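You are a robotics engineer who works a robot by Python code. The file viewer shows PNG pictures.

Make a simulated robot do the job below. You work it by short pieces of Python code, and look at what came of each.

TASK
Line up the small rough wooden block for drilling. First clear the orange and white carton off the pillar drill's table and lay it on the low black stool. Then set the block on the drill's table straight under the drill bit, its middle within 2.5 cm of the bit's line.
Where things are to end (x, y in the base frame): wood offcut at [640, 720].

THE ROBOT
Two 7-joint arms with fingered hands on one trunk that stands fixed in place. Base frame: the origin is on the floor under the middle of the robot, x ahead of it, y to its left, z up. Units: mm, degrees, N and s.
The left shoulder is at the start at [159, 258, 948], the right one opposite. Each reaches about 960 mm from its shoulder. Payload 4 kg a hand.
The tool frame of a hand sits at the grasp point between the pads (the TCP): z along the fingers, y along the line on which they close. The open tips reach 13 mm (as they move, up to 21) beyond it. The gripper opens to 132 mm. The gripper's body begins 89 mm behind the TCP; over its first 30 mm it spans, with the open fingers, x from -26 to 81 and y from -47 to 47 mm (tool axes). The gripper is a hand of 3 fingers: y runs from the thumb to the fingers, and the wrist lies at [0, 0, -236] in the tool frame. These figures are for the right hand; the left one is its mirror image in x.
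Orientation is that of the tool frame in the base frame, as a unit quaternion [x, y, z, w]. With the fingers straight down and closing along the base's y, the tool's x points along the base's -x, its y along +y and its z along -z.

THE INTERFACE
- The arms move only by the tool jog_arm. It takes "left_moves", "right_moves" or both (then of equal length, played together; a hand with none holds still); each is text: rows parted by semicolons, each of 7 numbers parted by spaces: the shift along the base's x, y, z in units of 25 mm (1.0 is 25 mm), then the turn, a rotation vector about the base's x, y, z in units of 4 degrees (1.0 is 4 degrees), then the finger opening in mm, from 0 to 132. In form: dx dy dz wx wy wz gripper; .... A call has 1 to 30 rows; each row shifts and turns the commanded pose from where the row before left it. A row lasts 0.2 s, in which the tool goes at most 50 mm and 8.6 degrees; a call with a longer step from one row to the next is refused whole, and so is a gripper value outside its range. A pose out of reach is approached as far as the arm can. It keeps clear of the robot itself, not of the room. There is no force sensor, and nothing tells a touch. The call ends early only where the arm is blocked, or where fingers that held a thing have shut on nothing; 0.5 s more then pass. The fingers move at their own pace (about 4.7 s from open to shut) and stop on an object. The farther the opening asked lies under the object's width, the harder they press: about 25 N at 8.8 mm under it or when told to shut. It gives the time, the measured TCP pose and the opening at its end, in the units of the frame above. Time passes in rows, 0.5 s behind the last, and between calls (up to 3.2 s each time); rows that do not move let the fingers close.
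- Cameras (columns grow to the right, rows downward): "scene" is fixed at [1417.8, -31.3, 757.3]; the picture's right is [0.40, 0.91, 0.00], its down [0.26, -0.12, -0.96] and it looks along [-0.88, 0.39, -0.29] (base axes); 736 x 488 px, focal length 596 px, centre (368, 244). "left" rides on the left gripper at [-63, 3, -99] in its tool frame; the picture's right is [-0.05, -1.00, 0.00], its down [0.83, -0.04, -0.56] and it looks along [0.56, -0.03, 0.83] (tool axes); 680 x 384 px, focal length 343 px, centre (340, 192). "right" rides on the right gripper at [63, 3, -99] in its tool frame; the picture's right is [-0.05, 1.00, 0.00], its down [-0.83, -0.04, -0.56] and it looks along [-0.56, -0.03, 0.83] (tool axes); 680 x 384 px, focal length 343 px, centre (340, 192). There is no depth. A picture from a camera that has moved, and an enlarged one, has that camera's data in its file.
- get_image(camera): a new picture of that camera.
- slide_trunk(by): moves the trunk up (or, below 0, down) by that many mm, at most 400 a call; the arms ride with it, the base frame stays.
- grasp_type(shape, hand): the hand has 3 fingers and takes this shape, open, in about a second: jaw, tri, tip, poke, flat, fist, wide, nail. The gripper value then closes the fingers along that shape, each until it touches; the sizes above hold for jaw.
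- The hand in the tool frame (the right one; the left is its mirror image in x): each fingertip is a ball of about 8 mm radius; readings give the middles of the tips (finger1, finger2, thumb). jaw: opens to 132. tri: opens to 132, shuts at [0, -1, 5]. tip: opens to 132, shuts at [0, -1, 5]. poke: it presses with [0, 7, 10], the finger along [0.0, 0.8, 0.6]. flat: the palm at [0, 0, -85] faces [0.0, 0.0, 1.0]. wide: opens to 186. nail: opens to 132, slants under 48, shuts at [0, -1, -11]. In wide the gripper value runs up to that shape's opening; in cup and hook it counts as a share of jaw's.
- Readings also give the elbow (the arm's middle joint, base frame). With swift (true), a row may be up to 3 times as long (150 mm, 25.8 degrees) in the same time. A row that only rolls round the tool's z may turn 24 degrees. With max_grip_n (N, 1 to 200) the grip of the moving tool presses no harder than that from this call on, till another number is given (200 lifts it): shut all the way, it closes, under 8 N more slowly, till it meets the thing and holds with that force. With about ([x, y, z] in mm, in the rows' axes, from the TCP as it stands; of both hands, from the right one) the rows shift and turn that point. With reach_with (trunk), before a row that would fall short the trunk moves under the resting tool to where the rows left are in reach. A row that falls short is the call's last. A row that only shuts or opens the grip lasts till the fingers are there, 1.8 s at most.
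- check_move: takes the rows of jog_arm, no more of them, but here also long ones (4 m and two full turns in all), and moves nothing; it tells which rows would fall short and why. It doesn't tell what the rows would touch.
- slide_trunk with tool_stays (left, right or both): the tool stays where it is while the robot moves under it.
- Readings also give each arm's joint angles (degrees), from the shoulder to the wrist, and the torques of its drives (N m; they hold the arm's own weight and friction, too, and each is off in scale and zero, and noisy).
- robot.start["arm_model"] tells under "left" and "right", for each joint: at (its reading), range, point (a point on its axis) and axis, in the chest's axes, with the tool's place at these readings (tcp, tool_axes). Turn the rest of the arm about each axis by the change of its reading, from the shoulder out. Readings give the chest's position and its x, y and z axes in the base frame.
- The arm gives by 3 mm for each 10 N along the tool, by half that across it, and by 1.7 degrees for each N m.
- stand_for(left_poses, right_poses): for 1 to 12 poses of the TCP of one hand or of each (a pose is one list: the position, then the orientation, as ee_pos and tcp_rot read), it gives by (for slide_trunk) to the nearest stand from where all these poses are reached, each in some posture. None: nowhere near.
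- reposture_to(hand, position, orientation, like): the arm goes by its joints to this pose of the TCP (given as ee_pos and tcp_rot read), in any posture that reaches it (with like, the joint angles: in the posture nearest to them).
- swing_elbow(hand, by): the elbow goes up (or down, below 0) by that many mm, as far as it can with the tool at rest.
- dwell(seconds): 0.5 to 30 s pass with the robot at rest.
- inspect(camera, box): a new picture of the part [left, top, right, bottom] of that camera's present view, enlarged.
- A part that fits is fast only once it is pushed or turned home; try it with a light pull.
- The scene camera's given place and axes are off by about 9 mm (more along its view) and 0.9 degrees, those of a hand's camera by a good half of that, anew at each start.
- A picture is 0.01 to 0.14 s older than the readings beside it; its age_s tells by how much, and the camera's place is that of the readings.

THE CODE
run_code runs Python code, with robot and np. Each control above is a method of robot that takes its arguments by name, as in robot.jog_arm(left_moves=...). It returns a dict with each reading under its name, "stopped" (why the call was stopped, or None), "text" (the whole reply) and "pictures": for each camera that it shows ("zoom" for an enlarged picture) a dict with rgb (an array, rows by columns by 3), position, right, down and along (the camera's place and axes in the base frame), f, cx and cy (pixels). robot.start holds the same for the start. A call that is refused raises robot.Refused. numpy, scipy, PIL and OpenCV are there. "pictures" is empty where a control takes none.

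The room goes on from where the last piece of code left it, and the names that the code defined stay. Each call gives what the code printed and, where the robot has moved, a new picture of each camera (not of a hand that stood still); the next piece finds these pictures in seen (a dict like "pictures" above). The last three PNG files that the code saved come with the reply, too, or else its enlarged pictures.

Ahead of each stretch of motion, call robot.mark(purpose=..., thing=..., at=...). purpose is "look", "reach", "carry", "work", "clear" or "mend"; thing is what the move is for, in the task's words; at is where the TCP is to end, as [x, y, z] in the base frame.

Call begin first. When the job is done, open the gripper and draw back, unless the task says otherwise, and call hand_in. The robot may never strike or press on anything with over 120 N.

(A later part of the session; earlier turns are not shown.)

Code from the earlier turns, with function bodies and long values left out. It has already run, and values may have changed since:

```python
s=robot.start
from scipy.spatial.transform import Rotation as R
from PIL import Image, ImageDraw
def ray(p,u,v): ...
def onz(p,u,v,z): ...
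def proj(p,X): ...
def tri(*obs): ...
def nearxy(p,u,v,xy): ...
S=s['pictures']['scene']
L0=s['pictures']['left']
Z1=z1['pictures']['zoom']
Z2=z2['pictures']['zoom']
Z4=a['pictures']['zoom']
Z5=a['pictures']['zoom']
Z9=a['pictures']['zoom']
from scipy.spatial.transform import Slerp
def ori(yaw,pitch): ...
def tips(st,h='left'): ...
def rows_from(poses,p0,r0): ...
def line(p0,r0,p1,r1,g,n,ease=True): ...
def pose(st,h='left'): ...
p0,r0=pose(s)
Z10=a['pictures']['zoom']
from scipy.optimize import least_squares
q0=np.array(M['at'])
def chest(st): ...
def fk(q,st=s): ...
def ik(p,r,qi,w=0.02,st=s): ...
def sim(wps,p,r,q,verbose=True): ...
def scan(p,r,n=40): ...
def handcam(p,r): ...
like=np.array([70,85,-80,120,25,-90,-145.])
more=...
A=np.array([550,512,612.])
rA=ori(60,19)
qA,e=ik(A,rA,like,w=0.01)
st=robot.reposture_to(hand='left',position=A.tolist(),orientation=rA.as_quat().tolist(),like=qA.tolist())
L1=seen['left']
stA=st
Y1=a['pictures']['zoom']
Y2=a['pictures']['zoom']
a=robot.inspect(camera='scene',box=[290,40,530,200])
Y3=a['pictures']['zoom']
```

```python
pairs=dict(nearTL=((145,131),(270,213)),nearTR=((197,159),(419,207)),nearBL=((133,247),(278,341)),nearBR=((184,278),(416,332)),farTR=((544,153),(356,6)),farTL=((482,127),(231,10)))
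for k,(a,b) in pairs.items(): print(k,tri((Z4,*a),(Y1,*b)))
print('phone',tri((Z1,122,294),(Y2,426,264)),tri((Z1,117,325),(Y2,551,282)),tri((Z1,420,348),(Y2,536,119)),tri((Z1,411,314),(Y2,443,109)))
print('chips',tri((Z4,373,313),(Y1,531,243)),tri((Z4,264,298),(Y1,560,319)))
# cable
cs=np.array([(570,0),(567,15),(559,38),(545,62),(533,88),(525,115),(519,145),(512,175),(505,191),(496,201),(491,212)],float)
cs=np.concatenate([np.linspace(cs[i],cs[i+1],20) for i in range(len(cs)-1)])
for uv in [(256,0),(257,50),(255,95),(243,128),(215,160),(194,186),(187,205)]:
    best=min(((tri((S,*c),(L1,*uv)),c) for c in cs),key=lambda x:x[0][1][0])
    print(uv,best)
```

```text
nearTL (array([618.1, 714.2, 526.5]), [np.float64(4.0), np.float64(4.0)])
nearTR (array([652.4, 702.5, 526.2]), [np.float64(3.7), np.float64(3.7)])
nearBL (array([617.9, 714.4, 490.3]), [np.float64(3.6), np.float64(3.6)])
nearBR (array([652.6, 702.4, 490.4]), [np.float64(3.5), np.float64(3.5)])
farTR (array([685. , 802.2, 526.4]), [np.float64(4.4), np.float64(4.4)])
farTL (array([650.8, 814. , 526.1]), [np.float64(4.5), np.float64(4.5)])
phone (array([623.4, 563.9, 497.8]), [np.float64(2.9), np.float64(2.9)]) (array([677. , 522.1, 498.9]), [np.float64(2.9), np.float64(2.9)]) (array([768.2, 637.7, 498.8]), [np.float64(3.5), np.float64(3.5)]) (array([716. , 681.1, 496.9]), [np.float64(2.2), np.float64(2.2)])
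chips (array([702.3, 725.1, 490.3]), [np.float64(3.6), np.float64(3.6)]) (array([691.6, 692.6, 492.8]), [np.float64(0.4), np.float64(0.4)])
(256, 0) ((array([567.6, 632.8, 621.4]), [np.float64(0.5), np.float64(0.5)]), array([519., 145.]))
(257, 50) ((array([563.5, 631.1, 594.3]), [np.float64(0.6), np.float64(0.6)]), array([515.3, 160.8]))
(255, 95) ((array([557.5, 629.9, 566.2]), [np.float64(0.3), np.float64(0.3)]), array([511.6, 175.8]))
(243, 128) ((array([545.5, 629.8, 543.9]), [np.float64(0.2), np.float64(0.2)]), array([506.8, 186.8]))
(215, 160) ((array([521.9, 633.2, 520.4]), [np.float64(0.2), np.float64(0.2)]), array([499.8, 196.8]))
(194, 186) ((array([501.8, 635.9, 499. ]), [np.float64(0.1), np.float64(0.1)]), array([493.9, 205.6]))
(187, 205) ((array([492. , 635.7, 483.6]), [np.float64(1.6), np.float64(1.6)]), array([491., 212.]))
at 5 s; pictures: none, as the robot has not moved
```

```python
a=robot.inspect(camera='left',box=[40,80,200,240]);Y4=a['pictures']['zoom']
a=robot.inspect(camera='left',box=[490,120,650,280]);Y5=a['pictures']['zoom']
print([proj(Y4,t) for t in tips(st)],[proj(Y5,t) for t in tips(st)])
a=robot.inspect(camera='scene',box=[500,0,700,133]);Y6=a['pictures']['zoom']
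o,d=ray(S,658,82);print([o+d*(x-o[0])/d[0] for x in (780,750,720,690)])
pA,rAm=pose(st)
def ontool(p,u,v,yt,P=pA,r=rAm):
    o,d=ray(p,u,v);o=r.inv().apply(o-P);d=r.inv().apply(d);return o+d*(yt-o[1])/d[1]
for uv in [(345,121),(370,157),(345,176),(320,140),(300,352),(248,335),(290,200),(300,140)]: print(uv,ontool(Y3,*uv,0))
for uv in [(100,108),(205,170),(165,290),(30,250),(90,340)]: print(uv,ontool(Y3,*uv,0))
```

```text
[array([277.4, 135. ]), array([331.1, 278.9]), array([1313.5,  257.6])] [array([-674.6,   39. ]), array([-620.9,  182.9]), array([361.5, 161.6])]
[array([780. , 702.8, 732.7]), array([750. , 737.4, 731.5]), array([720. , 771.9, 730.4]), array([690. , 806.4, 729.2])]
(345, 121) [ -85.3    0.  -124. ]
(370, 157) [ -72.     0.  -104.6]
(345, 176) [ -58.     0.  -114.1]
(320, 140) [ -71.5    0.  -133.4]
(300, 352) [  41.     0.  -105.1]
(248, 335) [  42.    0. -136.]
(290, 200) [ -35.9   -0.  -138.3]
(300, 140) [ -67.9    0.  -143.7]
(100, 108) [ -47.7    0.  -253.4]
(205, 170) [ -35.6    0.  -188. ]
(165, 290) [  34.1    0.  -188.4]
(30, 250) [  38.8    0.  -267.8]
(90, 340) [  75.4    0.  -220.2]
at 5 s; pictures: 022_zoom.png, 023_zoom.png, 024_zoom.png
```

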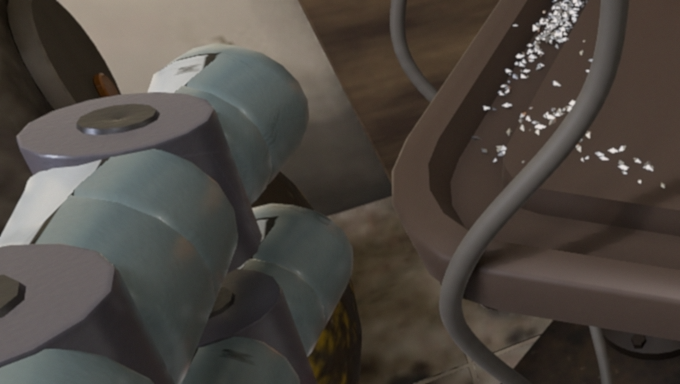

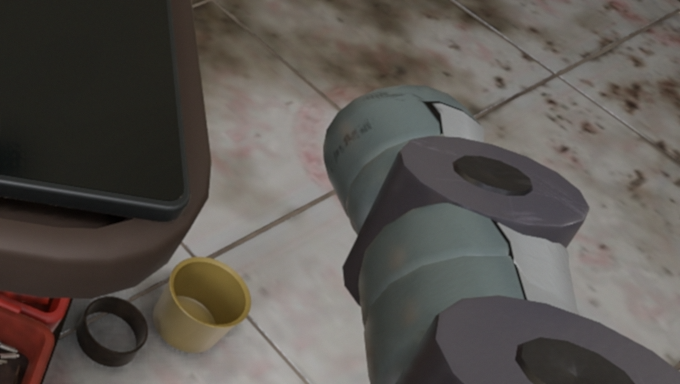

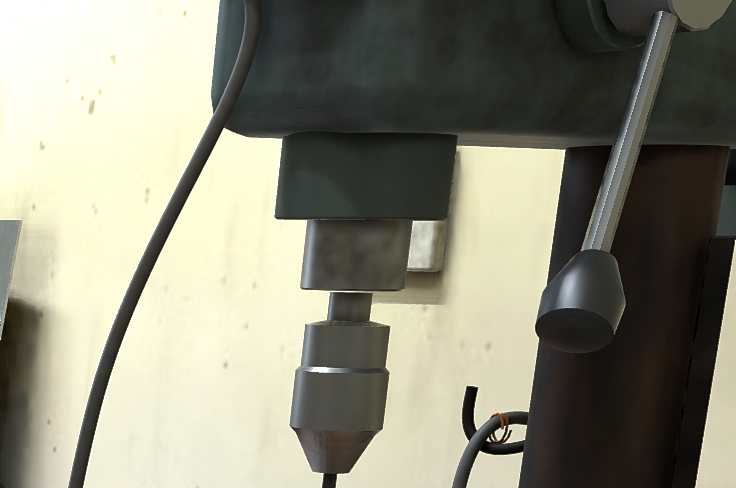

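```python
def bez(P,t):
    P=[np.array(p,float) for p in P]
    while len(P)>1: P=[a+(b-a)*t for a,b in zip(P[:-1],P[1:])]
    return P[0]
def ez(t,k=0.6): return (1-k)*t+k*t*t*(3-2*t)
def curve(P,ra,rb,g,n,k=0.6):
    sl=Slerp([0,1],R.concatenate([ra,rb]))
    return [(bez(P,ez(i/n,k)),sl(min(1,ez(i/n,k))),g) for i in range(1,n+1)]
cab=np.array([[492,636,481],[502,636,496],[522,633,517],[545,630,541],[557,630,563],[563,631,591],[568,633,618],[574,636,670],[592,654,757],[610,665,800]],float)
cab=np.concatenate([np.linspace(cab[i],cab[i+1],8) for i in range(len(cab)-1)])
def boxd(X,lo,hi): return np.linalg.norm(np.maximum(0,np.maximum(np.array(lo)-X,X-np.array(hi))),axis=1)
zz=np.arange(565,800,3.);bit=np.c_[np.full_like(zz,640),np.full_like(zz,720),zz];bitr=np.interp(zz,[565,648,649,667,730,731,760,761],[3,3,10,22,22,25,25,40])
def clear(p,r,g):
    boxes=dict(fing=([-28,-max(g/2+22,42),-89],[28,max(g/2+22,42),18]),body=([-36,-47,-188],[42,47,-89]),cam=([-85,-22,-140],[-50,25,-103]),wrist=([-50,-60,-285],[78,60,-188]))
    C=r.inv().apply(cab-p);B=r.inv().apply(bit-p)
    return {k:(round(float((boxd(C,*b)-4).min())),round(float((boxd(B,*b)-bitr).min()))) for k,b in boxes.items()}
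cax=np.array([0.312,0.95,0]);G=np.array([635,708.3,515])+20*cax;rG=ori(86,37)
fw=np.array([np.cos(np.radians(86)),np.sin(np.radians(86)),0])
B=G-75*fw+[0,0,22]
path=curve([pA,[630,535,575],B],rAm,rG,62,13)
for i,(p,r,g) in enumerate(path): print(p,clear(p,r,max(62,132-5.6*i)))
for t in (0.5,1): print(clear(B+(G-B)*t,rG,62))
rows=rows_from(path,pA,rAm)
print(robot.check_move(left_moves=';'.join(rows_from(path+[(G,rG,62)],pA,rAm)))['text'])
```

```text
[556.8 514.  608.4] {'fing': (80, 176), 'body': (182, 266), 'cam': (188, 252), 'wrist': (275, 343)}
[565.6 517.5 604.1] {'fing': (73, 170), 'body': (174, 260), 'cam': (179, 243), 'wrist': (267, 335)}
[575.8 522.8 598.7] {'fing': (64, 163), 'body': (165, 251), 'cam': (169, 233), 'wrist': (257, 324)}
[586.6 530.2 592.5] {'fing': (54, 155), 'body': (154, 241), 'cam': (156, 221), 'wrist': (244, 311)}
[597.3 539.9 585.6] {'fing': (42, 146), 'body': (141, 227), 'cam': (142, 207), 'wrist': (230, 296)}
[607.1 551.8 578.3] {'fing': (29, 137), 'body': (127, 211), 'cam': (126, 192), 'wrist': (213, 279)}
[615.7 565.9 570.9] {'fing': (15, 123), 'body': (111, 195), 'cam': (109, 175), 'wrist': (196, 261)}
[622.7 581.5 563.5] {'fing': (1, 106), 'body': (94, 177), 'cam': (91, 158), 'wrist': (177, 242)}
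[628.  598.1 556.5] {'fing': (3, 89), 'body': (78, 159), 'cam': (73, 142), 'wrist': (158, 222)}
[631.7 614.6 550.1] {'fing': (5, 72), 'body': (62, 142), 'cam': (57, 122), 'wrist': (139, 203)}
[634.1 630.  544.6] {'fing': (8, 57), 'body': (47, 126), 'cam': (45, 103), 'wrist': (122, 186)}
[635.4 643.  540.1] {'fing': (10, 45), 'body': (36, 113), 'cam': (37, 88), 'wrist': (108, 171)}
[636.  652.5 537. ] {'fing': (12, 37), 'body': (28, 104), 'cam': (33, 77), 'wrist': (97, 161)}
{'fing': (14, 18), 'body': (15, 77), 'cam': (30, 40), 'wrist': (58, 128)}
{'fing': (29, 4), 'body': (14, 39), 'cam': (38, 10), 'wrist': (20, 91)}
every row is in reach
left fingertips at the last pose, as now bent (base frame): [[568.0, 743.0, 522.0], [567.0, 729.0, 503.0], [716.0, 725.0, 513.0]]
at 5 s; pictures: scene
```

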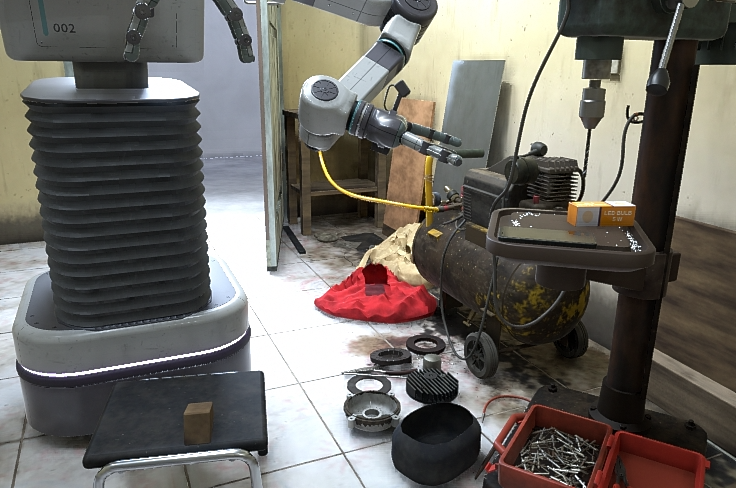

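```python
rG=ori(87,37)
B=np.array([642,650,540.])
path=curve([pA,[635,515,590],[650,575,558],B],rAm,rG,62,16)
print([clear(p,r,max(62,132-5.6*i))['fing'][0] for i,(p,r,g) in enumerate(path)])
def go(path,p,r,**kw):
    global st
    st=robot.jog_arm(left_moves=';'.join(rows_from(path,p,r)),**kw)
    print('stopped',st['stopped']);print({k:v for k,v in st.items() if k.startswith('left') or k in('time_s','chest position')})
    return st
robot.mark(purpose='reach',thing='orange and white carton',at=B.tolist())
go(path,pA,rAm)
```

```text
[80, 75, 68, 60, 52, 43, 35, 27, 23, 22, 23, 23, 24, 23, 21, 20]
stopped None
{'time_s': 8.4, 'left_ee_pos': [641.8, 650.5, 540.9], 'left_tcp_rot': [-0.616, 0.649, 0.308, 0.323], 'left_width': 61.8, 'left_shape': 'jaw', 'left_fingertips': [[-11.9, 38.8, 4.8], [12.2, 39.0, 5.2], [0.0, -40.2, 4.3]], 'left_joint angles': [69.2, 64.5, -73.1, 89.3, 22.2, -90.8, -144.6], 'left_joint torques': [13.6, 11.25, 9.72, 2.45, -1.08, -0.44, -0.03], 'left_elbow': [281.8, 550.0, 823.2], "left joints allow a turn about the tool's z of": [30.0, -360.0], 'chest position': [131.0, 1.4, 963.5]}
at 8 s; pictures: scene, left
```

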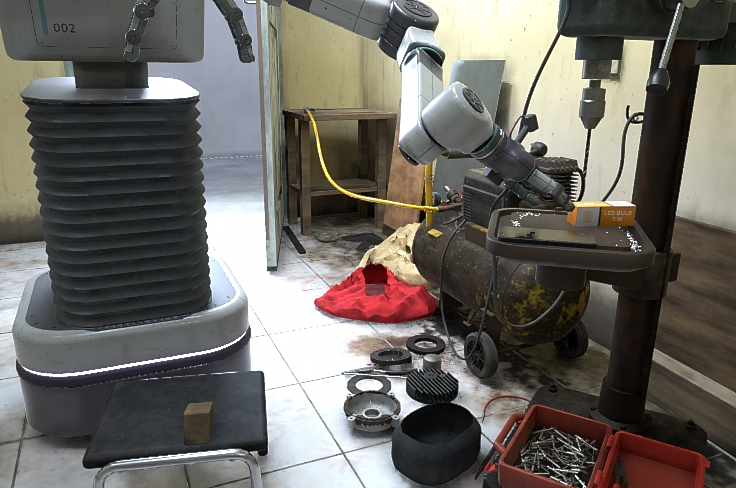

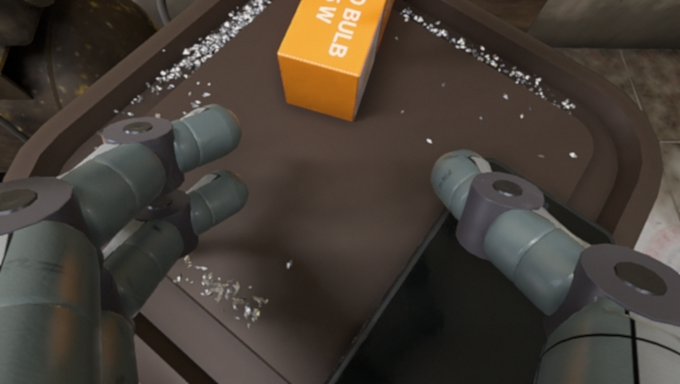

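```python
L2=seen['left'];S2=seen['scene'];stB=st;pB,rB=pose(st)
a=robot.inspect(camera='left',box=[240,20,460,150]);W1=a['pictures']['zoom']
a=robot.inspect(camera='scene',box=[470,100,660,240]);W2=a['pictures']['zoom']
print([proj(W2,t) for t in tips(st)],[proj(L2,t) for t in tips(st)])
```

```text
[array([291.2, 311.2]), array([264.1, 351.4]), array([380.7, 363.8])] [array([229.3, 143.6]), array([237.4, 201.9]), array([456.3, 184.4])]
at 8 s; pictures: 029_zoom.png, 030_zoom.png
```

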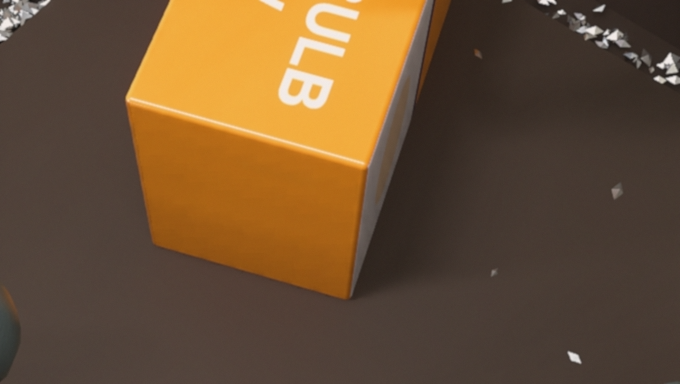

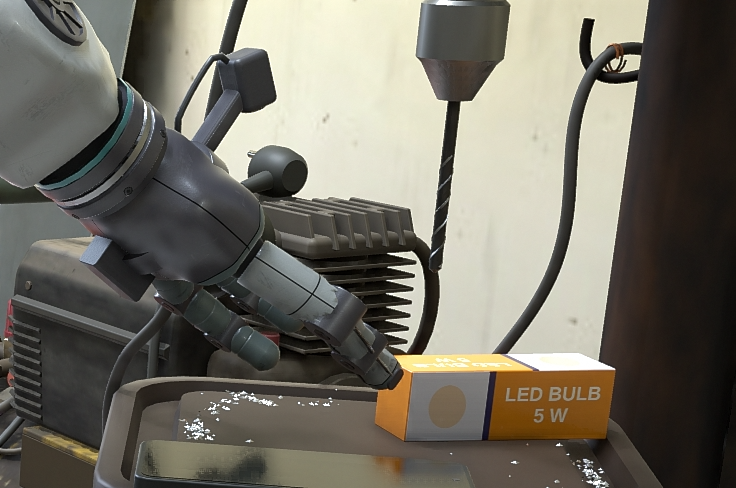

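```python
def adj(p,x):
    Cm=np.c_[p['right'],p['down'],p['along']]
    Cn=Cm@R.from_rotvec(np.radians(x[3:6])).as_matrix()
    q=dict(p);q.update(position=p['position']+Cm@x[:3],right=Cn[:,0],down=Cn[:,1],along=Cn[:,2]);return q
obs={k:[('s',Z4,a),('h',Y1,b)] for k,(a,b) in pairs.items()}
for k,uv in dict(nearTL=(127,98),nearTR=(367,165),nearBL=(153,245),nearBR=(351,299)).items(): obs[k].append(('h',W1,uv))
obs['c1']=[('s',Z4,(373,313)),('h',Y1,(560,319)),('h',W1,(574,357))]
obs['c2']=[('h',Y1,(531,243)),('h',W1,(617,191))]
obs['c3']=[('s',Z4,(264,298)),('h',Y1,(489,297)),('h',W1,(494,272))]
obs['c4']=[('h',L1,(338,144)),('h',L2,(289,264))]
for k in ('c1','c2','c3','c4'): print(k,tri(*[(p,*uv) for _,p,uv in obs[k]]))
fixed=[(Z9,t,uv) for t,uv in zip(tips(s),[(541,352),(515,351),(212,352)])]+[(Z10,t,uv) for t,uv in zip(tips(s,'right'),[(617,262),(635,262),(103,255)])]+[(Y3,tips(stA)[0],(511,312)),(Y3,tips(stA)[2],(512,368)),(W2,tips(stB)[1],(262,353)),(W2,tips(stB)[2],(383,370))]
def ba(obs):
    ks=list(obs);X0=np.concatenate([tri(*[(p,*uv) for _,p,uv in obs[k]])[0] for k in ks])
    def f(x):
        r=[x[:3]/[6,6,9],x[3:6]/0.6,x[6:9]/3.5,x[9:12]/0.4]
        for i,k in enumerate(ks):
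            X=x[12+3*i:15+3*i]
            for c,p,uv in obs[k]:
                q=adj(p,x[:6] if c=='s' else x[6:12]);r.append((proj(q,X)-uv)/q['f']*np.linalg.norm(X-q['position'])/0.7)
        for p,X,uv in fixed:
            q=adj(p,x[:6]);r.append((proj(q,X)-uv)/q['f']*np.linalg.norm(X-q['position'])/2)
        return np.concatenate(r)
    o=least_squares(f,np.r_[np.zeros(12),X0],loss='soft_l1')
    print(o.x[:12].round(2).tolist(),o.cost)
    P={k:o.x[12+3*i:15+3*i] for i,k in enumerate(ks)}
    for k in ks: print(k,P[k])
    return o.x[:6],o.x[6:12],P
xs,xh,PP=ba(obs)
print('bit',nearxy(adj(W2,xs),435,271,[640,720]))
for k in ('nearTL','nearTR','nearBL','nearBR'): print(k,tri(*[(p,*uv) for c,p,uv in obs[k] if c=='h']))
```

```text
c1 (array([701.8, 708.3, 482.4]), [np.float64(12.6), np.float64(2.1), np.float64(11.0)])
c2 (array([701.8, 726.3, 494.4]), [np.float64(0.7), np.float64(0.7)])
c3 (array([677.9, 709.6, 490.3]), [np.float64(4.2), np.float64(2.9), np.float64(2.0)])
c4 (array([619.8, 629.6, 496.6]), [np.float64(1.0), np.float64(1.0)])
[0.88, 0.87, 4.25, 0.02, 0.05, -0.43, 1.98, 3.2, 7.21, 0.04, -0.16, -0.81] 56.27094273799304
nearTL [617.1 712.3 525.3]
nearTR [651.  701.4 525.1]
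nearBL [617.1 712.  489.6]
nearBR [651.4 701.  489.8]
farTR [682.7 801.4 524.9]
farTL [648.9 812.8 524.5]
c1 [690.2 691.6 489.3]
c2 [701.3 725.7 488.7]
c3 [676.9 707.  489.6]
c4 [621.6 629.1 490.3]
bit [639.3 719.3 571.6]
nearTL (array([616.5, 712. , 533.5]), [np.float64(0.9), np.float64(0.9)])
nearTR (array([650.6, 701.7, 532.2]), [np.float64(1.1), np.float64(1.1)])
nearBL (array([616.3, 711.9, 497.4]), [np.float64(0.8), np.float64(0.8)])
nearBR (array([651.1, 702. , 496. ]), [np.float64(1.0), np.float64(1.0)])
at 8 s; pictures: none, as the robot has not moved
```

```python
obs['c1'][0]=('s',Z4,(264,298));obs['c2'].append(('s',Z4,(373,313)));obs['c3']=obs['c3'][1:]
xs,xh,PP=ba(obs)
print('bit',nearxy(adj(W2,xs),435,271,[640,720]),nearxy(adj(W2,xs),454,101,[640,720]))
print([proj(adj(L2,xh),t) for t in tips(stB)],[proj(adj(L1,xh),t) for t in tips(stA)])
for p,X,uv in fixed: print((proj(adj(p,xs),X)-uv)/p['f']*np.linalg.norm(X-p['position']))
for uv in [(256,0),(257,50),(255,95),(243,128)]:
    best=min(((tri((adj(S,xs),*c),(adj(L1,xh),*uv)),c) for c in cs),key=lambda x:x[0][1][0])
    print(uv,best)
```

```text
[0.87, 0.82, 3.98, 0.01, 0.05, -0.43, 1.9, 2.81, 8.33, 0.05, -0.24, -0.72] 16.055340166693092
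nearTL [617.1 712.4 525.3]
nearTR [650.8 701.6 525. ]
nearBL [617.1 712.3 489.6]
nearBR [651.2 701.3 489.7]
farTR [682.7 801.6 524.8]
farTL [648.9 812.9 524.5]
c1 [688.7 690.4 491.5]
c2 [700.2 724.8 489.5]
c3 [676.7 707.6 489.2]
c4 [621.5 629.7 490.2]
bit [639.4 719.4 571.6] [639.3 719.3 654.1]
[array([216.8, 129.5]), array([226.3, 193.3]), array([460.8, 177.2])] [array([ 94.6, 120. ]), array([120.3, 185.9]), array([558.7, 181.7])]
[0.1 0.6]
[0.1 0.5]
[-1.2  0.4]
[0.9 0.4]
[0.9 0.4]
[-1.8 -0.7]
[ 1.5 -0.2]
[0.9 0.8]
[0.9 0.6]
[-1.1 -1.3]
(256, 0) ((array([567.8, 630.6, 614.5]), [np.float64(0.1), np.float64(0.1)]), array([517.9, 149.7]))
(257, 50) ((array([564. , 628.8, 589.1]), [np.float64(0.2), np.float64(0.2)]), array([514.6, 163.9]))
(255, 95) ((array([558. , 626.7, 561.5]), [np.float64(0.3), np.float64(0.3)]), array([510.2, 179.2]))
(243, 128) ((array([546.4, 626.7, 539.3]), [np.float64(0.0), np.float64(0.0)]), array([505.4, 190.2]))
at 8 s; pictures: none, as the robot has not moved
```

```python
G=np.array([639.5,727,514.])
robot.mark(purpose='reach',thing='orange and white carton',at=G.tolist())
path=curve([pB,[639,690,520],G],rB,rG,62,7)
go(path,pB,rB)
a=robot.inspect(camera='scene',box=[490,100,680,240]);W3=a['pictures']['zoom']
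```

```text
stopped None
{'time_s': 10.1, 'left_ee_pos': [641.0, 725.7, 512.7], 'left_tcp_rot': [-0.615, 0.65, 0.308, 0.322], 'left_width': 61.8, 'left_shape': 'jaw', 'left_fingertips': [[-11.9, 38.8, 4.8], [12.2, 39.0, 5.2], [0.0, -40.2, 4.3]], 'left_joint angles': [68.0, 64.3, -73.3, 77.3, 22.1, -79.1, -147.9], 'left_joint torques': [13.93, 12.52, 9.3, 1.44, -0.92, -0.36, -0.04], 'left_elbow': [281.3, 551.5, 819.3], "left joints allow a turn about the tool's z of": [30.0, -360.0], 'chest position': [131.0, 1.6, 963.5]}
at 10 s; pictures: scene, left, 032_zoom.png
```

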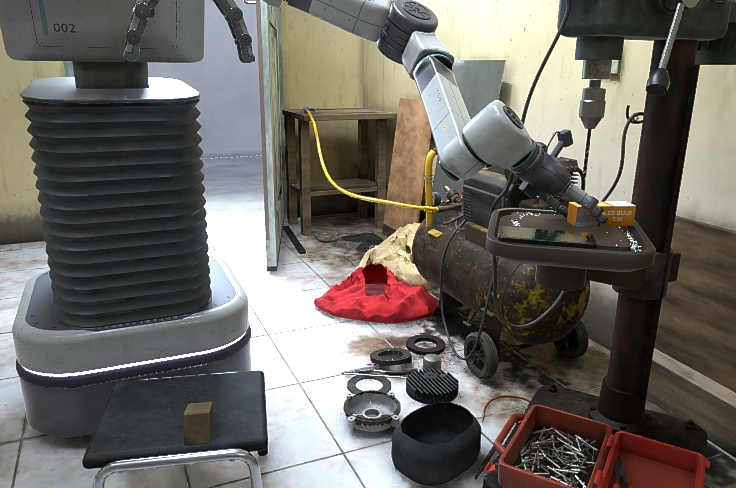

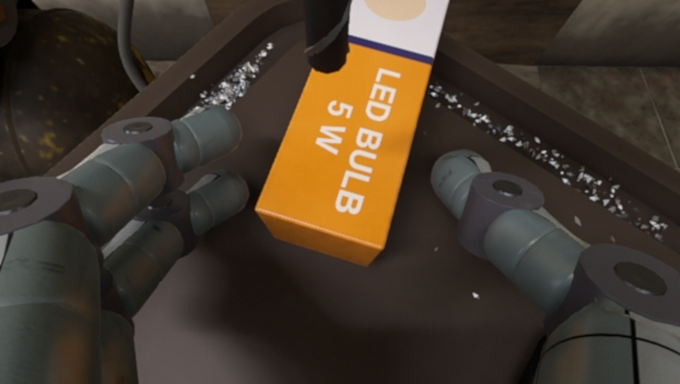

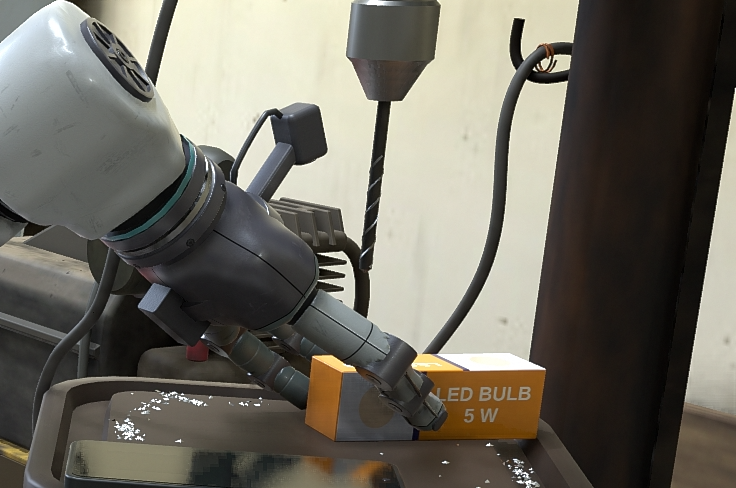

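```python
L3=seen['left']
print('bit tip',tri((adj(W2,xs),435,269),(adj(L3,xh),327,55)))
robot.mark(purpose='reach',thing='orange and white carton',at=G.tolist())
st=robot.jog_arm(left_moves='0 0 0 0 0 0 24',max_grip_n=10)
print(st['text'])
a=robot.inspect(camera='scene',box=[490,100,680,240]);W4=a['pictures']['zoom']
```

```text
bit tip (array([638.3, 720.4, 572.4]), [np.float64(0.1), np.float64(0.1)])
time_s: 11.4
left_ee_pos: [641.1, 725.3, 512.9]
left_tcp_rot: [-0.616, 0.65, 0.308, 0.323]
left_width: 33.2
left_shape: jaw
left_fingertips: [[-12.2, 23.4, 5.5], [12.6, 25.3, 4.4], [0.5, -25.3, 3.5]]
left_joint angles: [68.0, 64.4, -73.3, 77.4, 22.0, -79.1, -147.8]
left_joint torques: [14.11, 12.68, 8.75, 1.34, -1.0, -0.53, -0.04]
left_elbow: [281.3, 551.5, 819.3]
right_ee_pos: [557.5, 92.1, 768.4]
right_tcp_rot: [0.0, 1.0, -0.001, -0.002]
right_width: 131.9
right_shape: jaw
right_fingertips: [[11.9, 73.8, 5.1], [-12.2, 73.8, 5.2], [0.3, -75.4, 4.3]]
right_joint angles: [116.2, 7.9, -79.8, 85.0, -92.2, 99.8, 166.8]
right_joint torques: [22.74, 0.58, 9.62, -0.43, 0.76, 0.1, -0.22]
right_elbow: [502.8, -273.8, 945.5]
left joints allow a turn about the tool's z of: [30.0, -360.0]
trunk travel left (down, up): [-28.0, 433.0]
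chest position: [131.0, 1.6, 963.5]
chest axes: [[0.8855, -0.001, -0.4645], [0.0, 1.0, -0.0023], [0.4645, 0.002, 0.8855]]
at 11 s; pictures: scene, left, 035_zoom.png
```

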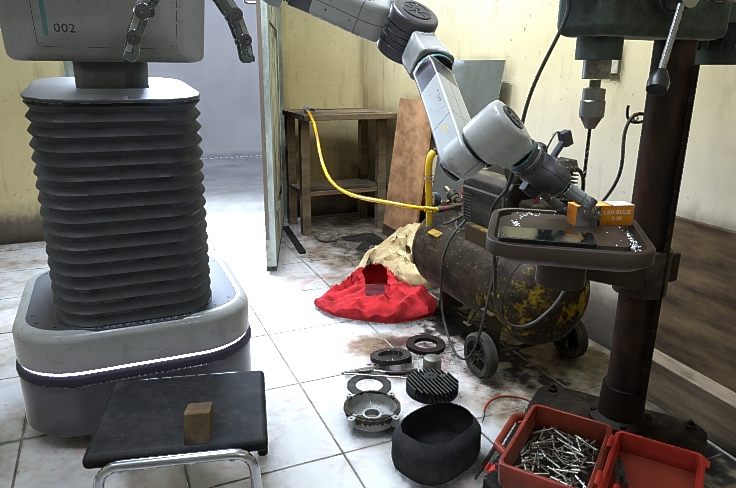

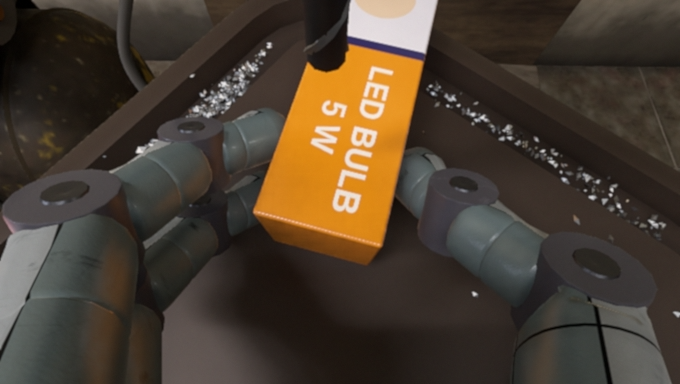

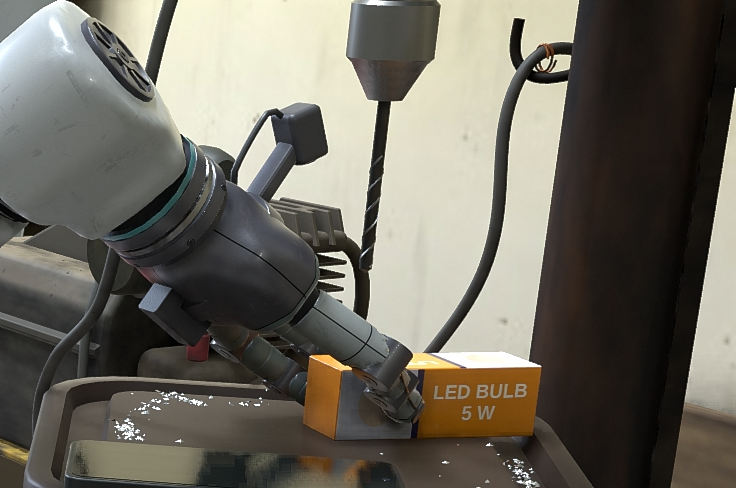

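```python
L4=seen['left'];stG=st;pG,rGm=pose(st)
C=np.array([644,610,541.])
path=curve([pG,pG+[0,-4,22],[642,680,537],C],rGm,rGm,24,9)
for p,r,g in path: print(p,clear(p,r,36))
robot.mark(purpose='carry',thing='orange and white carton',at=C.tolist())
go(path,pG,rGm)
a=robot.inspect(camera='scene',box=[470,110,660,250]);W5=a['pictures']['zoom']
```

```text
[641.1 724.  516.9] {'fing': (37, 5), 'body': (16, 42), 'cam': (38, 12), 'wrist': (25, 94)}
[641.2 720.3 522.2] {'fing': (35, 3), 'body': (16, 46), 'cam': (37, 12), 'wrist': (29, 98)}
[641.3 712.7 527.5] {'fing': (32, 3), 'body': (16, 54), 'cam': (35, 17), 'wrist': (37, 105)}
[641.6 700.3 531.9] {'fing': (29, 7), 'body': (18, 65), 'cam': (32, 29), 'wrist': (51, 118)}
[642.  683.4 535.2] {'fing': (26, 15), 'body': (20, 77), 'cam': (35, 46), 'wrist': (68, 133)}
[642.5 663.3 537.5] {'fing': (30, 27), 'body': (26, 94), 'cam': (38, 66), 'wrist': (88, 151)}
[643.1 642.2 539.1] {'fing': (34, 45), 'body': (42, 113), 'cam': (45, 87), 'wrist': (109, 170)}
[643.6 623.3 540.2] {'fing': (37, 63), 'body': (58, 130), 'cam': (57, 105), 'wrist': (128, 187)}
[644. 610. 541.] {'fing': (40, 76), 'body': (71, 143), 'cam': (67, 119), 'wrist': (141, 200)}
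stopped None
{'time_s': 13.8, 'left_ee_pos': [641.6, 609.4, 543.6], 'left_tcp_rot': [-0.616, 0.65, 0.308, 0.323], 'left_width': 33.2, 'left_shape': 'jaw', 'left_fingertips': [[-12.2, 23.4, 5.5], [11.5, 24.4, 5.0], [0.5, -25.3, 3.5]], 'left_joint angles': [69.7, 62.5, -73.8, 92.9, 21.9, -95.7, -142.4], 'left_joint torques': [14.69, 9.66, 9.77, 2.07, -1.05, -0.47, -0.11], 'left_elbow': [290.7, 548.0, 822.8], "left joints allow a turn about the tool's z of": [30.0, -360.0], 'chest position': [130.8, 1.4, 964.7]}
at 14 s; pictures: scene, left, 038_zoom.png
```

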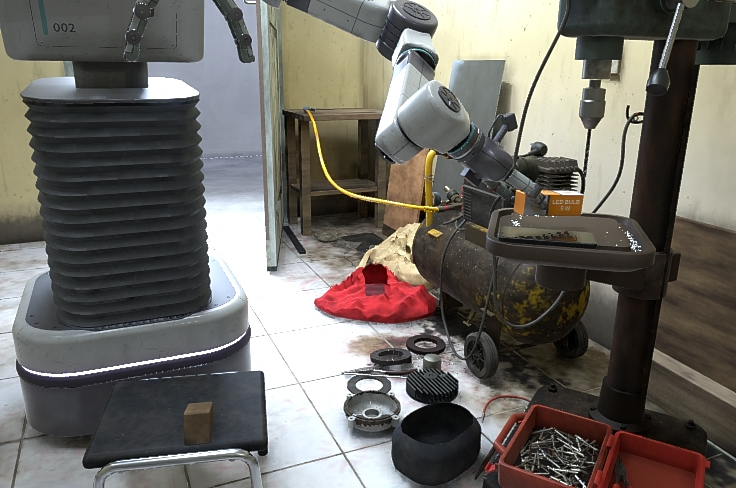

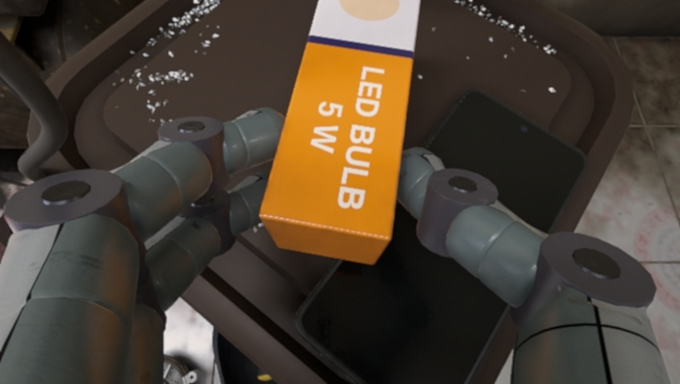

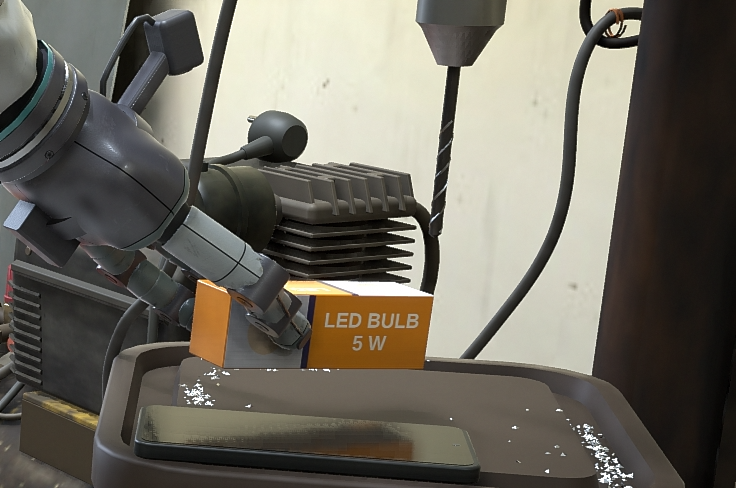

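```python
L5=seen['left'];stC=st;pC,rC=pose(st)
Z2a=adj(Z2,xs);Z5a=adj(Z5,xs)
print('stool',[onz(Z2a,u,v,204) for u,v in [(45,398),(660,335),(645,96),(150,134)]])
print('blk',[onz(Z5a,u,v,204) for u,v in [(267,361),(424,347),(441,188)]])
H=np.array([462,-6,272.]);rH=ori(-12,37)
path=curve([pC,[645,400,570],[520,170,400],H+[3,22,60],H],rC,rH,24,26,k=0.7)
q=np.array(st['left_joint angles'])
for p,r,g in path:
    q,e=ik(p,r,q);print(p,q,round(e,1),fk(q)[2][5],min(v[0] for v in clear(p,r,36).values()))
rows=rows_from(path,pC,rC);print(max(np.linalg.norm([float(v) for v in r.split()[:3]])*25 for r in rows))
print(robot.check_move(left_moves=';'.join(rows_from(path+[(H-[0,0,45],rH,24),(H+[-15,3,0],ori(-12,42),24),([480,72,285],ori(-12,50),24),([545,57,228],ori(-12,50),24)],pC,rC)))['text'])
```

```text
stool [array([ 580.2, -105.2,  204. ]), array([640.6, 149.5, 204. ]), array([421.7, 197.9, 204. ]), array([358.6, -56.8, 204. ])]
blk [array([599.9,  33.1, 204. ]), array([609.5,  70.5, 204. ]), array([538.9,  87.1, 204. ])]
[641.6 597.2 544.9] [  69.8   61.6  -74.3   93.2   21.3  -96.  -142.7] 0.0 [627.3 409.  687.1] 40
[641.2 580.1 545.9] [  69.5   61.5  -74.7   95.6   20.3  -96.8 -142.5] 0.0 [620.2 392.5 688.1] 44
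[639.8 558.4 545.9] [  69.1   61.3  -75.4   98.5   19.   -97.7 -142.2] 0.0 [610.6 372.  688.2] 54
[637.1 532.6 544.3] [  68.6   60.9  -76.3  101.6   17.2  -98.7 -141.9] 0.0 [598.1 348.  686.6] 70
[632.7 503.2 540.6] [  68.    60.   -77.6  104.6   15.   -99.7 -141.5] 0.0 [582.8 321.2 682.8] 93
[626.5 470.5 534.2] [  67.2   58.7  -79.4  107.4   12.3 -100.7 -141.1] 0.0 [564.6 292.3 676.5] 120
[618.3 435.2 525.2] [  66.3   56.9  -81.5  109.6    9.1 -101.6 -140.7] 0.0 [543.7 261.9 667.4] 152
[608.3 397.9 513.4] [  65.3   54.5  -84.1  111.2    5.5 -102.3 -140.4] 0.0 [520.6 230.9 655.6] 186
[596.7 359.2 499.1] [  64.2   51.5  -87.2  111.9    1.7 -102.8 -140.1] 0.0 [495.7 199.9 641.4] 222
[583.7 319.9 482.7] [  63.2   48.2  -90.5  111.6   -2.3 -103.  -140. ] 0.0 [469.6 169.7 625. ] 261
[569.9 280.7 464.8] [  62.2   44.4  -94.   110.4   -6.2 -102.7 -139.9] 0.0 [443.1 141.1 607.1] 301
[555.7 242.3 445.9] [  61.2   40.6  -97.5  108.4   -9.7 -102.  -139.9] 0.0 [417.  114.5 588.1] 341
[541.5 205.5 426.5] [  60.3   36.7 -100.9  105.6  -12.9 -100.8 -140. ] 0.0 [391.9  90.5 568.8] 380
[527.8 170.7 407.2] [  59.6   32.9 -104.1  102.3  -15.7  -99.1 -140.2] 0.0 [368.5  69.6 549.5] 416
[515.  138.6 388.5] [  58.9   29.3 -107.1   98.8  -18.1  -97.  -140.4] 0.0 [347.4  52.1 530.8] 450
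[503.5 109.6 370.9] [  58.4   26.1 -109.9   95.2  -20.1  -94.5 -140.6] 0.0 [328.9  38.  513.1] 482
[493.4  84.  354.4] [  58.    23.3 -112.5   91.6  -21.9  -91.7 -140.8] 0.0 [313.4  27.4 496.7] 512
[484.8  62.  339.4] [  57.7   21.  -114.8   88.3  -23.5  -88.8 -140.9] 0.0 [300.9  20.2 481.7] 538
[477.9  43.6 326. ] [  57.7   19.  -116.9   85.2  -25.   -85.7 -141. ] 0.0 [291.2  16.1 468.2] 558
[472.5  28.7 314. ] [  57.7   17.6 -118.8   82.6  -26.4  -82.7 -141.1] 0.0 [284.3  14.8 456.2] 571
[468.5  17.  303.5] [  57.9   16.5 -120.6   80.3  -27.7  -79.8 -141. ] 0.0 [279.8  15.7 445.7] 575
[465.7   8.3 294.4] [  58.2   15.7 -122.1   78.4  -28.9  -77.  -140.8] 0.0 [277.3  18.3 436.6] 576
[463.9   2.2 286.8] [  58.6   15.2 -123.4   76.8  -30.1  -74.5 -140.6] 0.0 [276.2  22.  428.9] 577
[462.8  -2.  280.4] [  58.9   14.9 -124.5   75.5  -31.2  -72.4 -140.3] 0.0 [276.2  26.1 422.6] 576
[462.2  -4.6 275.5] [  59.3   14.7 -125.4   74.5  -32.1  -70.6 -140. ] 0.0 [276.7  30.1 417.7] 574
[462.  -6. 272.] [  59.5   14.6 -126.1   73.8  -32.8  -69.3 -139.7] 0.0 [277.4  33.3 414.1] 573
45.269099629327734
every row is in reach
left fingertips at the last pose, as now bent (base frame): [[563.0, 79.0, 229.0], [545.0, 83.0, 214.0], [543.0, 34.0, 223.0]]
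at 14 s; pictures: scene
```

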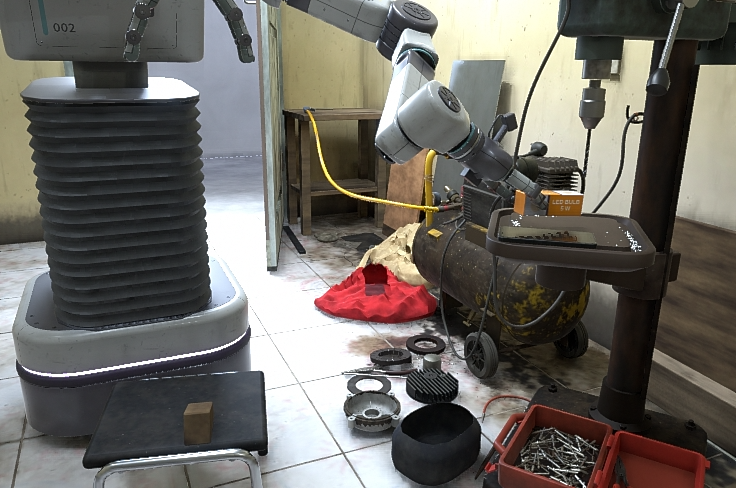

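```python
H=np.array([468,-2,270.]);rH=ori(-9,37)
path=curve([pC,[645,400,615],[525,170,410],H+[3,22,60],H],rC,rH,24,28,k=0.7)
print([p for p,_,_ in path[:10]])
c=robot.check_move(left_moves=';'.join(rows_from(path+[(H-[0,0,45],rH,24)],pC,rC)))['text'];print(c)
assert c.startswith('every row')
robot.mark(purpose='carry',thing='orange and white carton',at=H.tolist())
go(path,pC,rC)
a=robot.inspect(camera='scene',box=[70,330,290,476]);V1=a['pictures']['zoom']
```

```text
[array([641.7, 598.2, 547.1]), array([641.3, 582.8, 551. ]), array([640.3, 563.4, 554.5]), array([638.2, 540.4, 556.7]), array([634.8, 514.1, 556.9]), array([629.9, 484.9, 554.6]), array([623.5, 453.2, 549.4]), array([615.4, 419.6, 541. ]), array([605.9, 384.4, 529.6]), array([595. , 348.4, 515.5])]
every row is in reach
left fingertips at the last pose, as now bent (base frame): [[483.0, 21.0, 229.0], [469.0, 24.0, 210.0], [468.0, -25.0, 221.0]]
stopped None
{'time_s': 20.5, 'left_ee_pos': [468.3, 1.4, 268.6], 'left_tcp_rot': [0.07, 0.893, -0.034, 0.444], 'left_width': 33.6, 'left_shape': 'jaw', 'left_fingertips': [[-11.6, 22.2, 4.2], [11.5, 24.4, 5.0], [0.5, -25.3, 3.5]], 'left_joint angles': [59.1, 14.4, -125.3, 73.4, -31.4, -71.2, -139.0], 'left_joint torques': [7.58, -3.11, 4.1, 5.12, -0.81, -0.49, -0.02], 'left_elbow': [323.0, 317.5, 655.8], "left joints allow a turn about the tool's z of": [40.0, -250.0], 'chest position': [130.7, 0.9, 965.1]}
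at 20 s; pictures: scene, left, 044_zoom.png
```

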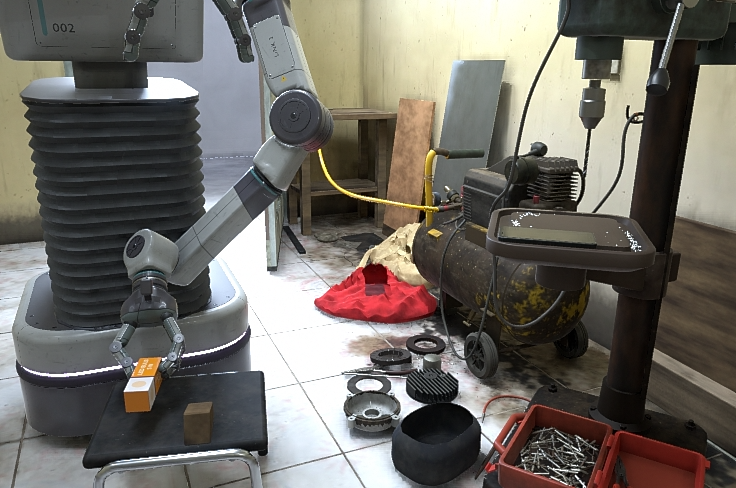

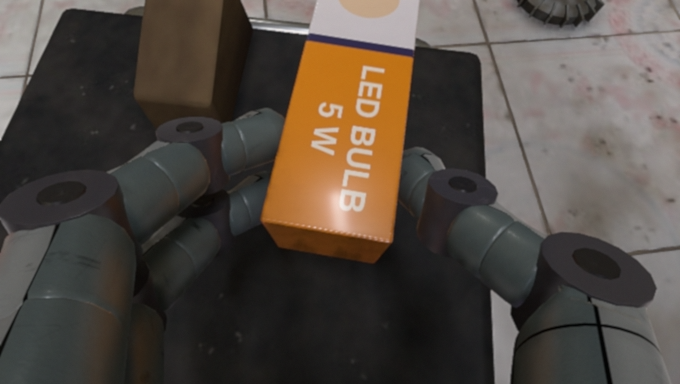

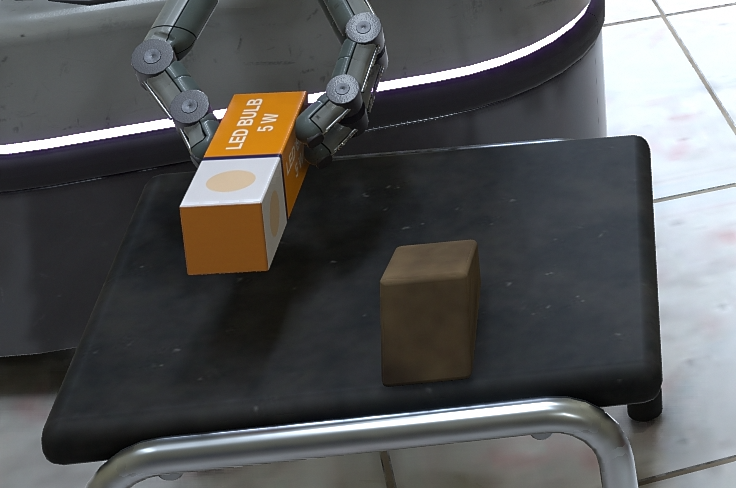

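```python
L6=seen['left'];stH=st;pH,rHm=pose(st)
def bright(p,name,g=0.6):
    im=(255*(p['rgb']/255.)**g).astype(np.uint8);Image.fromarray(im).save(name)
a=robot.inspect(camera='left',box=[40,0,300,147]);V2=a['pictures']['zoom'];bright(V2,'a.png')
a=robot.inspect(camera='scene',box=[160,380,283,462]);V3=a['pictures']['zoom'];bright(V3,'b.png')
bright(L6,'c.png')
L6a=adj(L6,xh);V1a=adj(V1,xs)
print(tri((V1a,233,95),(L6a,393,241)),tri((V1a,306,92),(L6a,262,222)),tri((V1a,203,158),(L6a,414,52)),tri((V1a,280,155),(L6a,308,37)))
```

```text
(array([442. , -11.2, 282.3]), [np.float64(1.5), np.float64(1.5)]) (array([450.7,  22.4, 281.8]), [np.float64(1.3), np.float64(1.3)]) (array([502.2, -28.2, 281.8]), [np.float64(1.6), np.float64(1.6)]) (array([511.1,   5.2, 281.2]), [np.float64(1.6), np.float64(1.6)])
at 20 s; pictures: a.png, b.png, c.png
```

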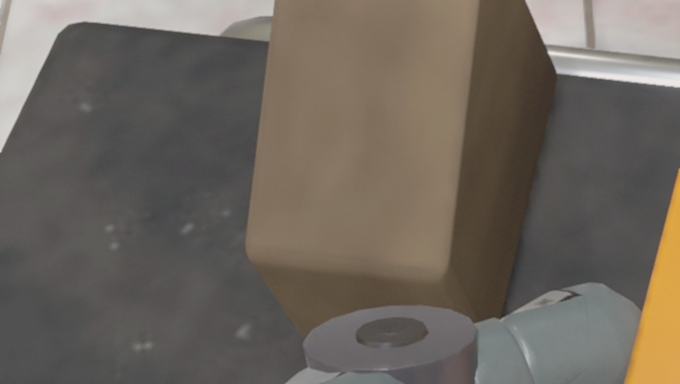

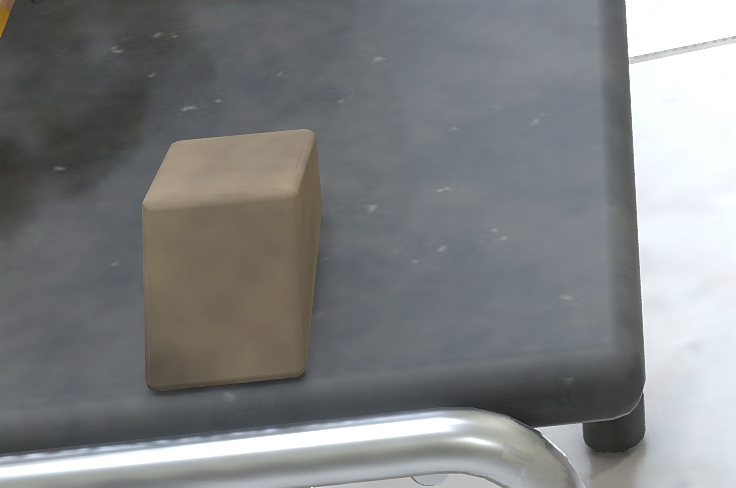

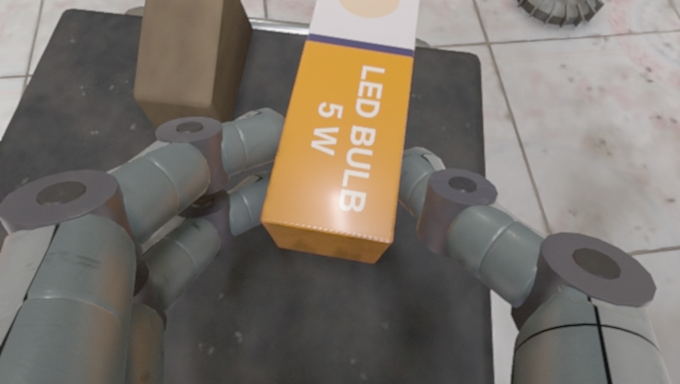

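```python
for k,(a,b) in dict(bBR=((174,142),(448,279)),bBL=((314,130),(246,258)),bFbot=((148,390),(556,74)),s1=((372,208),(243,331)),s2=((445,190),(141,345)),s3=((442,248),(187,228)),s4=((494,231),(114,245)),s5=((504,238),(109,229)),s6=((566,298),(85,106))).items():
    obs[k]=[('s',V3,a),('h',V2,b)]
for k,(a,b) in dict(k1=((233,95),(393,241)),k2=((306,92),(262,222))).items(): obs[k]=[('s',V1,a),('h',L6,b)]
xs,xh,PP=ba(obs)
V1a=adj(V1,xs);V3a=adj(V3,xs)
# carton far end
k1,k2=PP['k1'],PP['k2']
for uv,k in (((180,207),k1),((262,204),k2)):
    o,d=ray(V1a,*uv);ts=np.linspace(900,1050,3000);X=o+ts[:,None]*d;i=np.argmin(abs(np.linalg.norm(X-k,axis=1)-105));print('far',X[i])
# block side plane
pa,pb=PP['bBR'],PP['bFbot'];u=pb-pa;u[2]=0;print('len',np.linalg.norm(u),np.degrees(np.arctan2(u[1],u[0])));u/=np.linalg.norm(u);n=np.array([-u[1],u[0],0])
def onpl(p,uv,P,n):
    o,d=ray(p,*uv);return o+d*((P-o)@n)/(d@n)
for uv in [(448,279),(482,0),(524,0),(556,74),(505,315),(470,310)]:
    X=onpl(adj(V2,xh),uv,pb,n);print(uv,X,round((X-pa)@u,1))
print('front top if vertical',onpl(V3a,(143,207),pb,u),onpl(V3a,(298,194),pb,u))
```

```text
[1.52, 1.21, 5.77, 0.05, 0.05, -0.52, 3.14, 4.18, 8.4, 0.33, -0.18, -0.44] 18.542949554442288
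nearTL [618.8 710.8 526.5]
nearTR [652.3 699.9 526.1]
nearBL [618.7 710.8 490.9]
nearBR [652.7 699.8 491. ]
farTR [684.4 799.3 526.4]
farTL [650.7 810.6 526.1]
c1 [689.9 688.7 492.9]
c2 [701.6 723.  490.8]
c3 [678.1 706.1 490.3]
c4 [622.9 629.1 490.3]
bBR [523.7  53.  227.4]
bBL [531.7  89.  226.9]
bFbot [595.9  35.6 201.5]
s1 [533.4 103.  200.3]
s2 [532.1 123.4 200.1]
s3 [560.3 116.8 200.4]
s4 [557.4 131.7 200.2]
s5 [561.7 133.4 200.1]
s6 [595.9 142.6 200.3]
k1 [441.1 -11.  281.9]
k2 [450.   22.7 281. ]
far [542.  -39.9 280.7]
far [551.   -5.9 279.3]
len 74.2622048432209 -13.5508424563464
(448, 279) [524.2  52.9 226.6] 0.5
(482, 0) [570.6  41.7 244.4] 48.3
(524, 0) [588.3  37.4 228.6] 66.5
(556, 74) [594.8  35.8 202.6] 73.2
(505, 315) [535.2  50.2 195.7] 11.9
(470, 310) [525.5  52.6 213.9] 1.9
front top if vertical [596.4  38.  254.2] [605.2  74.4 254. ]
at 20 s; pictures: none, as the robot has not moved
```

```python
D=np.array([467,-6,223.3])
path=curve([pH,[467,-6,250],D],rHm,rHm,24,6,k=0.9)
robot.mark(purpose='carry',thing='orange and white carton',at=D.tolist())
go(path,pH,rHm)
a=robot.inspect(camera='scene',box=[90,350,250,456]);V4=a['pictures']['zoom'];bright(V4,'a.png')
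```

```text
stopped None
{'time_s': 22.2, 'left_ee_pos': [467.5, -9.6, 222.7], 'left_tcp_rot': [0.07, 0.893, -0.034, 0.444], 'left_width': 33.7, 'left_shape': 'jaw', 'left_fingertips': [[-11.6, 22.2, 4.2], [11.5, 24.4, 5.0], [0.5, -25.3, 3.5]], 'left_joint angles': [53.4, 9.1, -123.2, 58.7, -34.8, -65.2, -134.9], 'left_joint torques': [6.7, -3.18, 3.18, 4.0, -0.51, -0.34, -0.01], 'left_elbow': [293.2, 285.7, 633.9], "left joints allow a turn about the tool's z of": [50.0, -270.0], 'chest position': [130.2, 0.8, 965.5]}
at 22 s; pictures: scene, left, a.png
```

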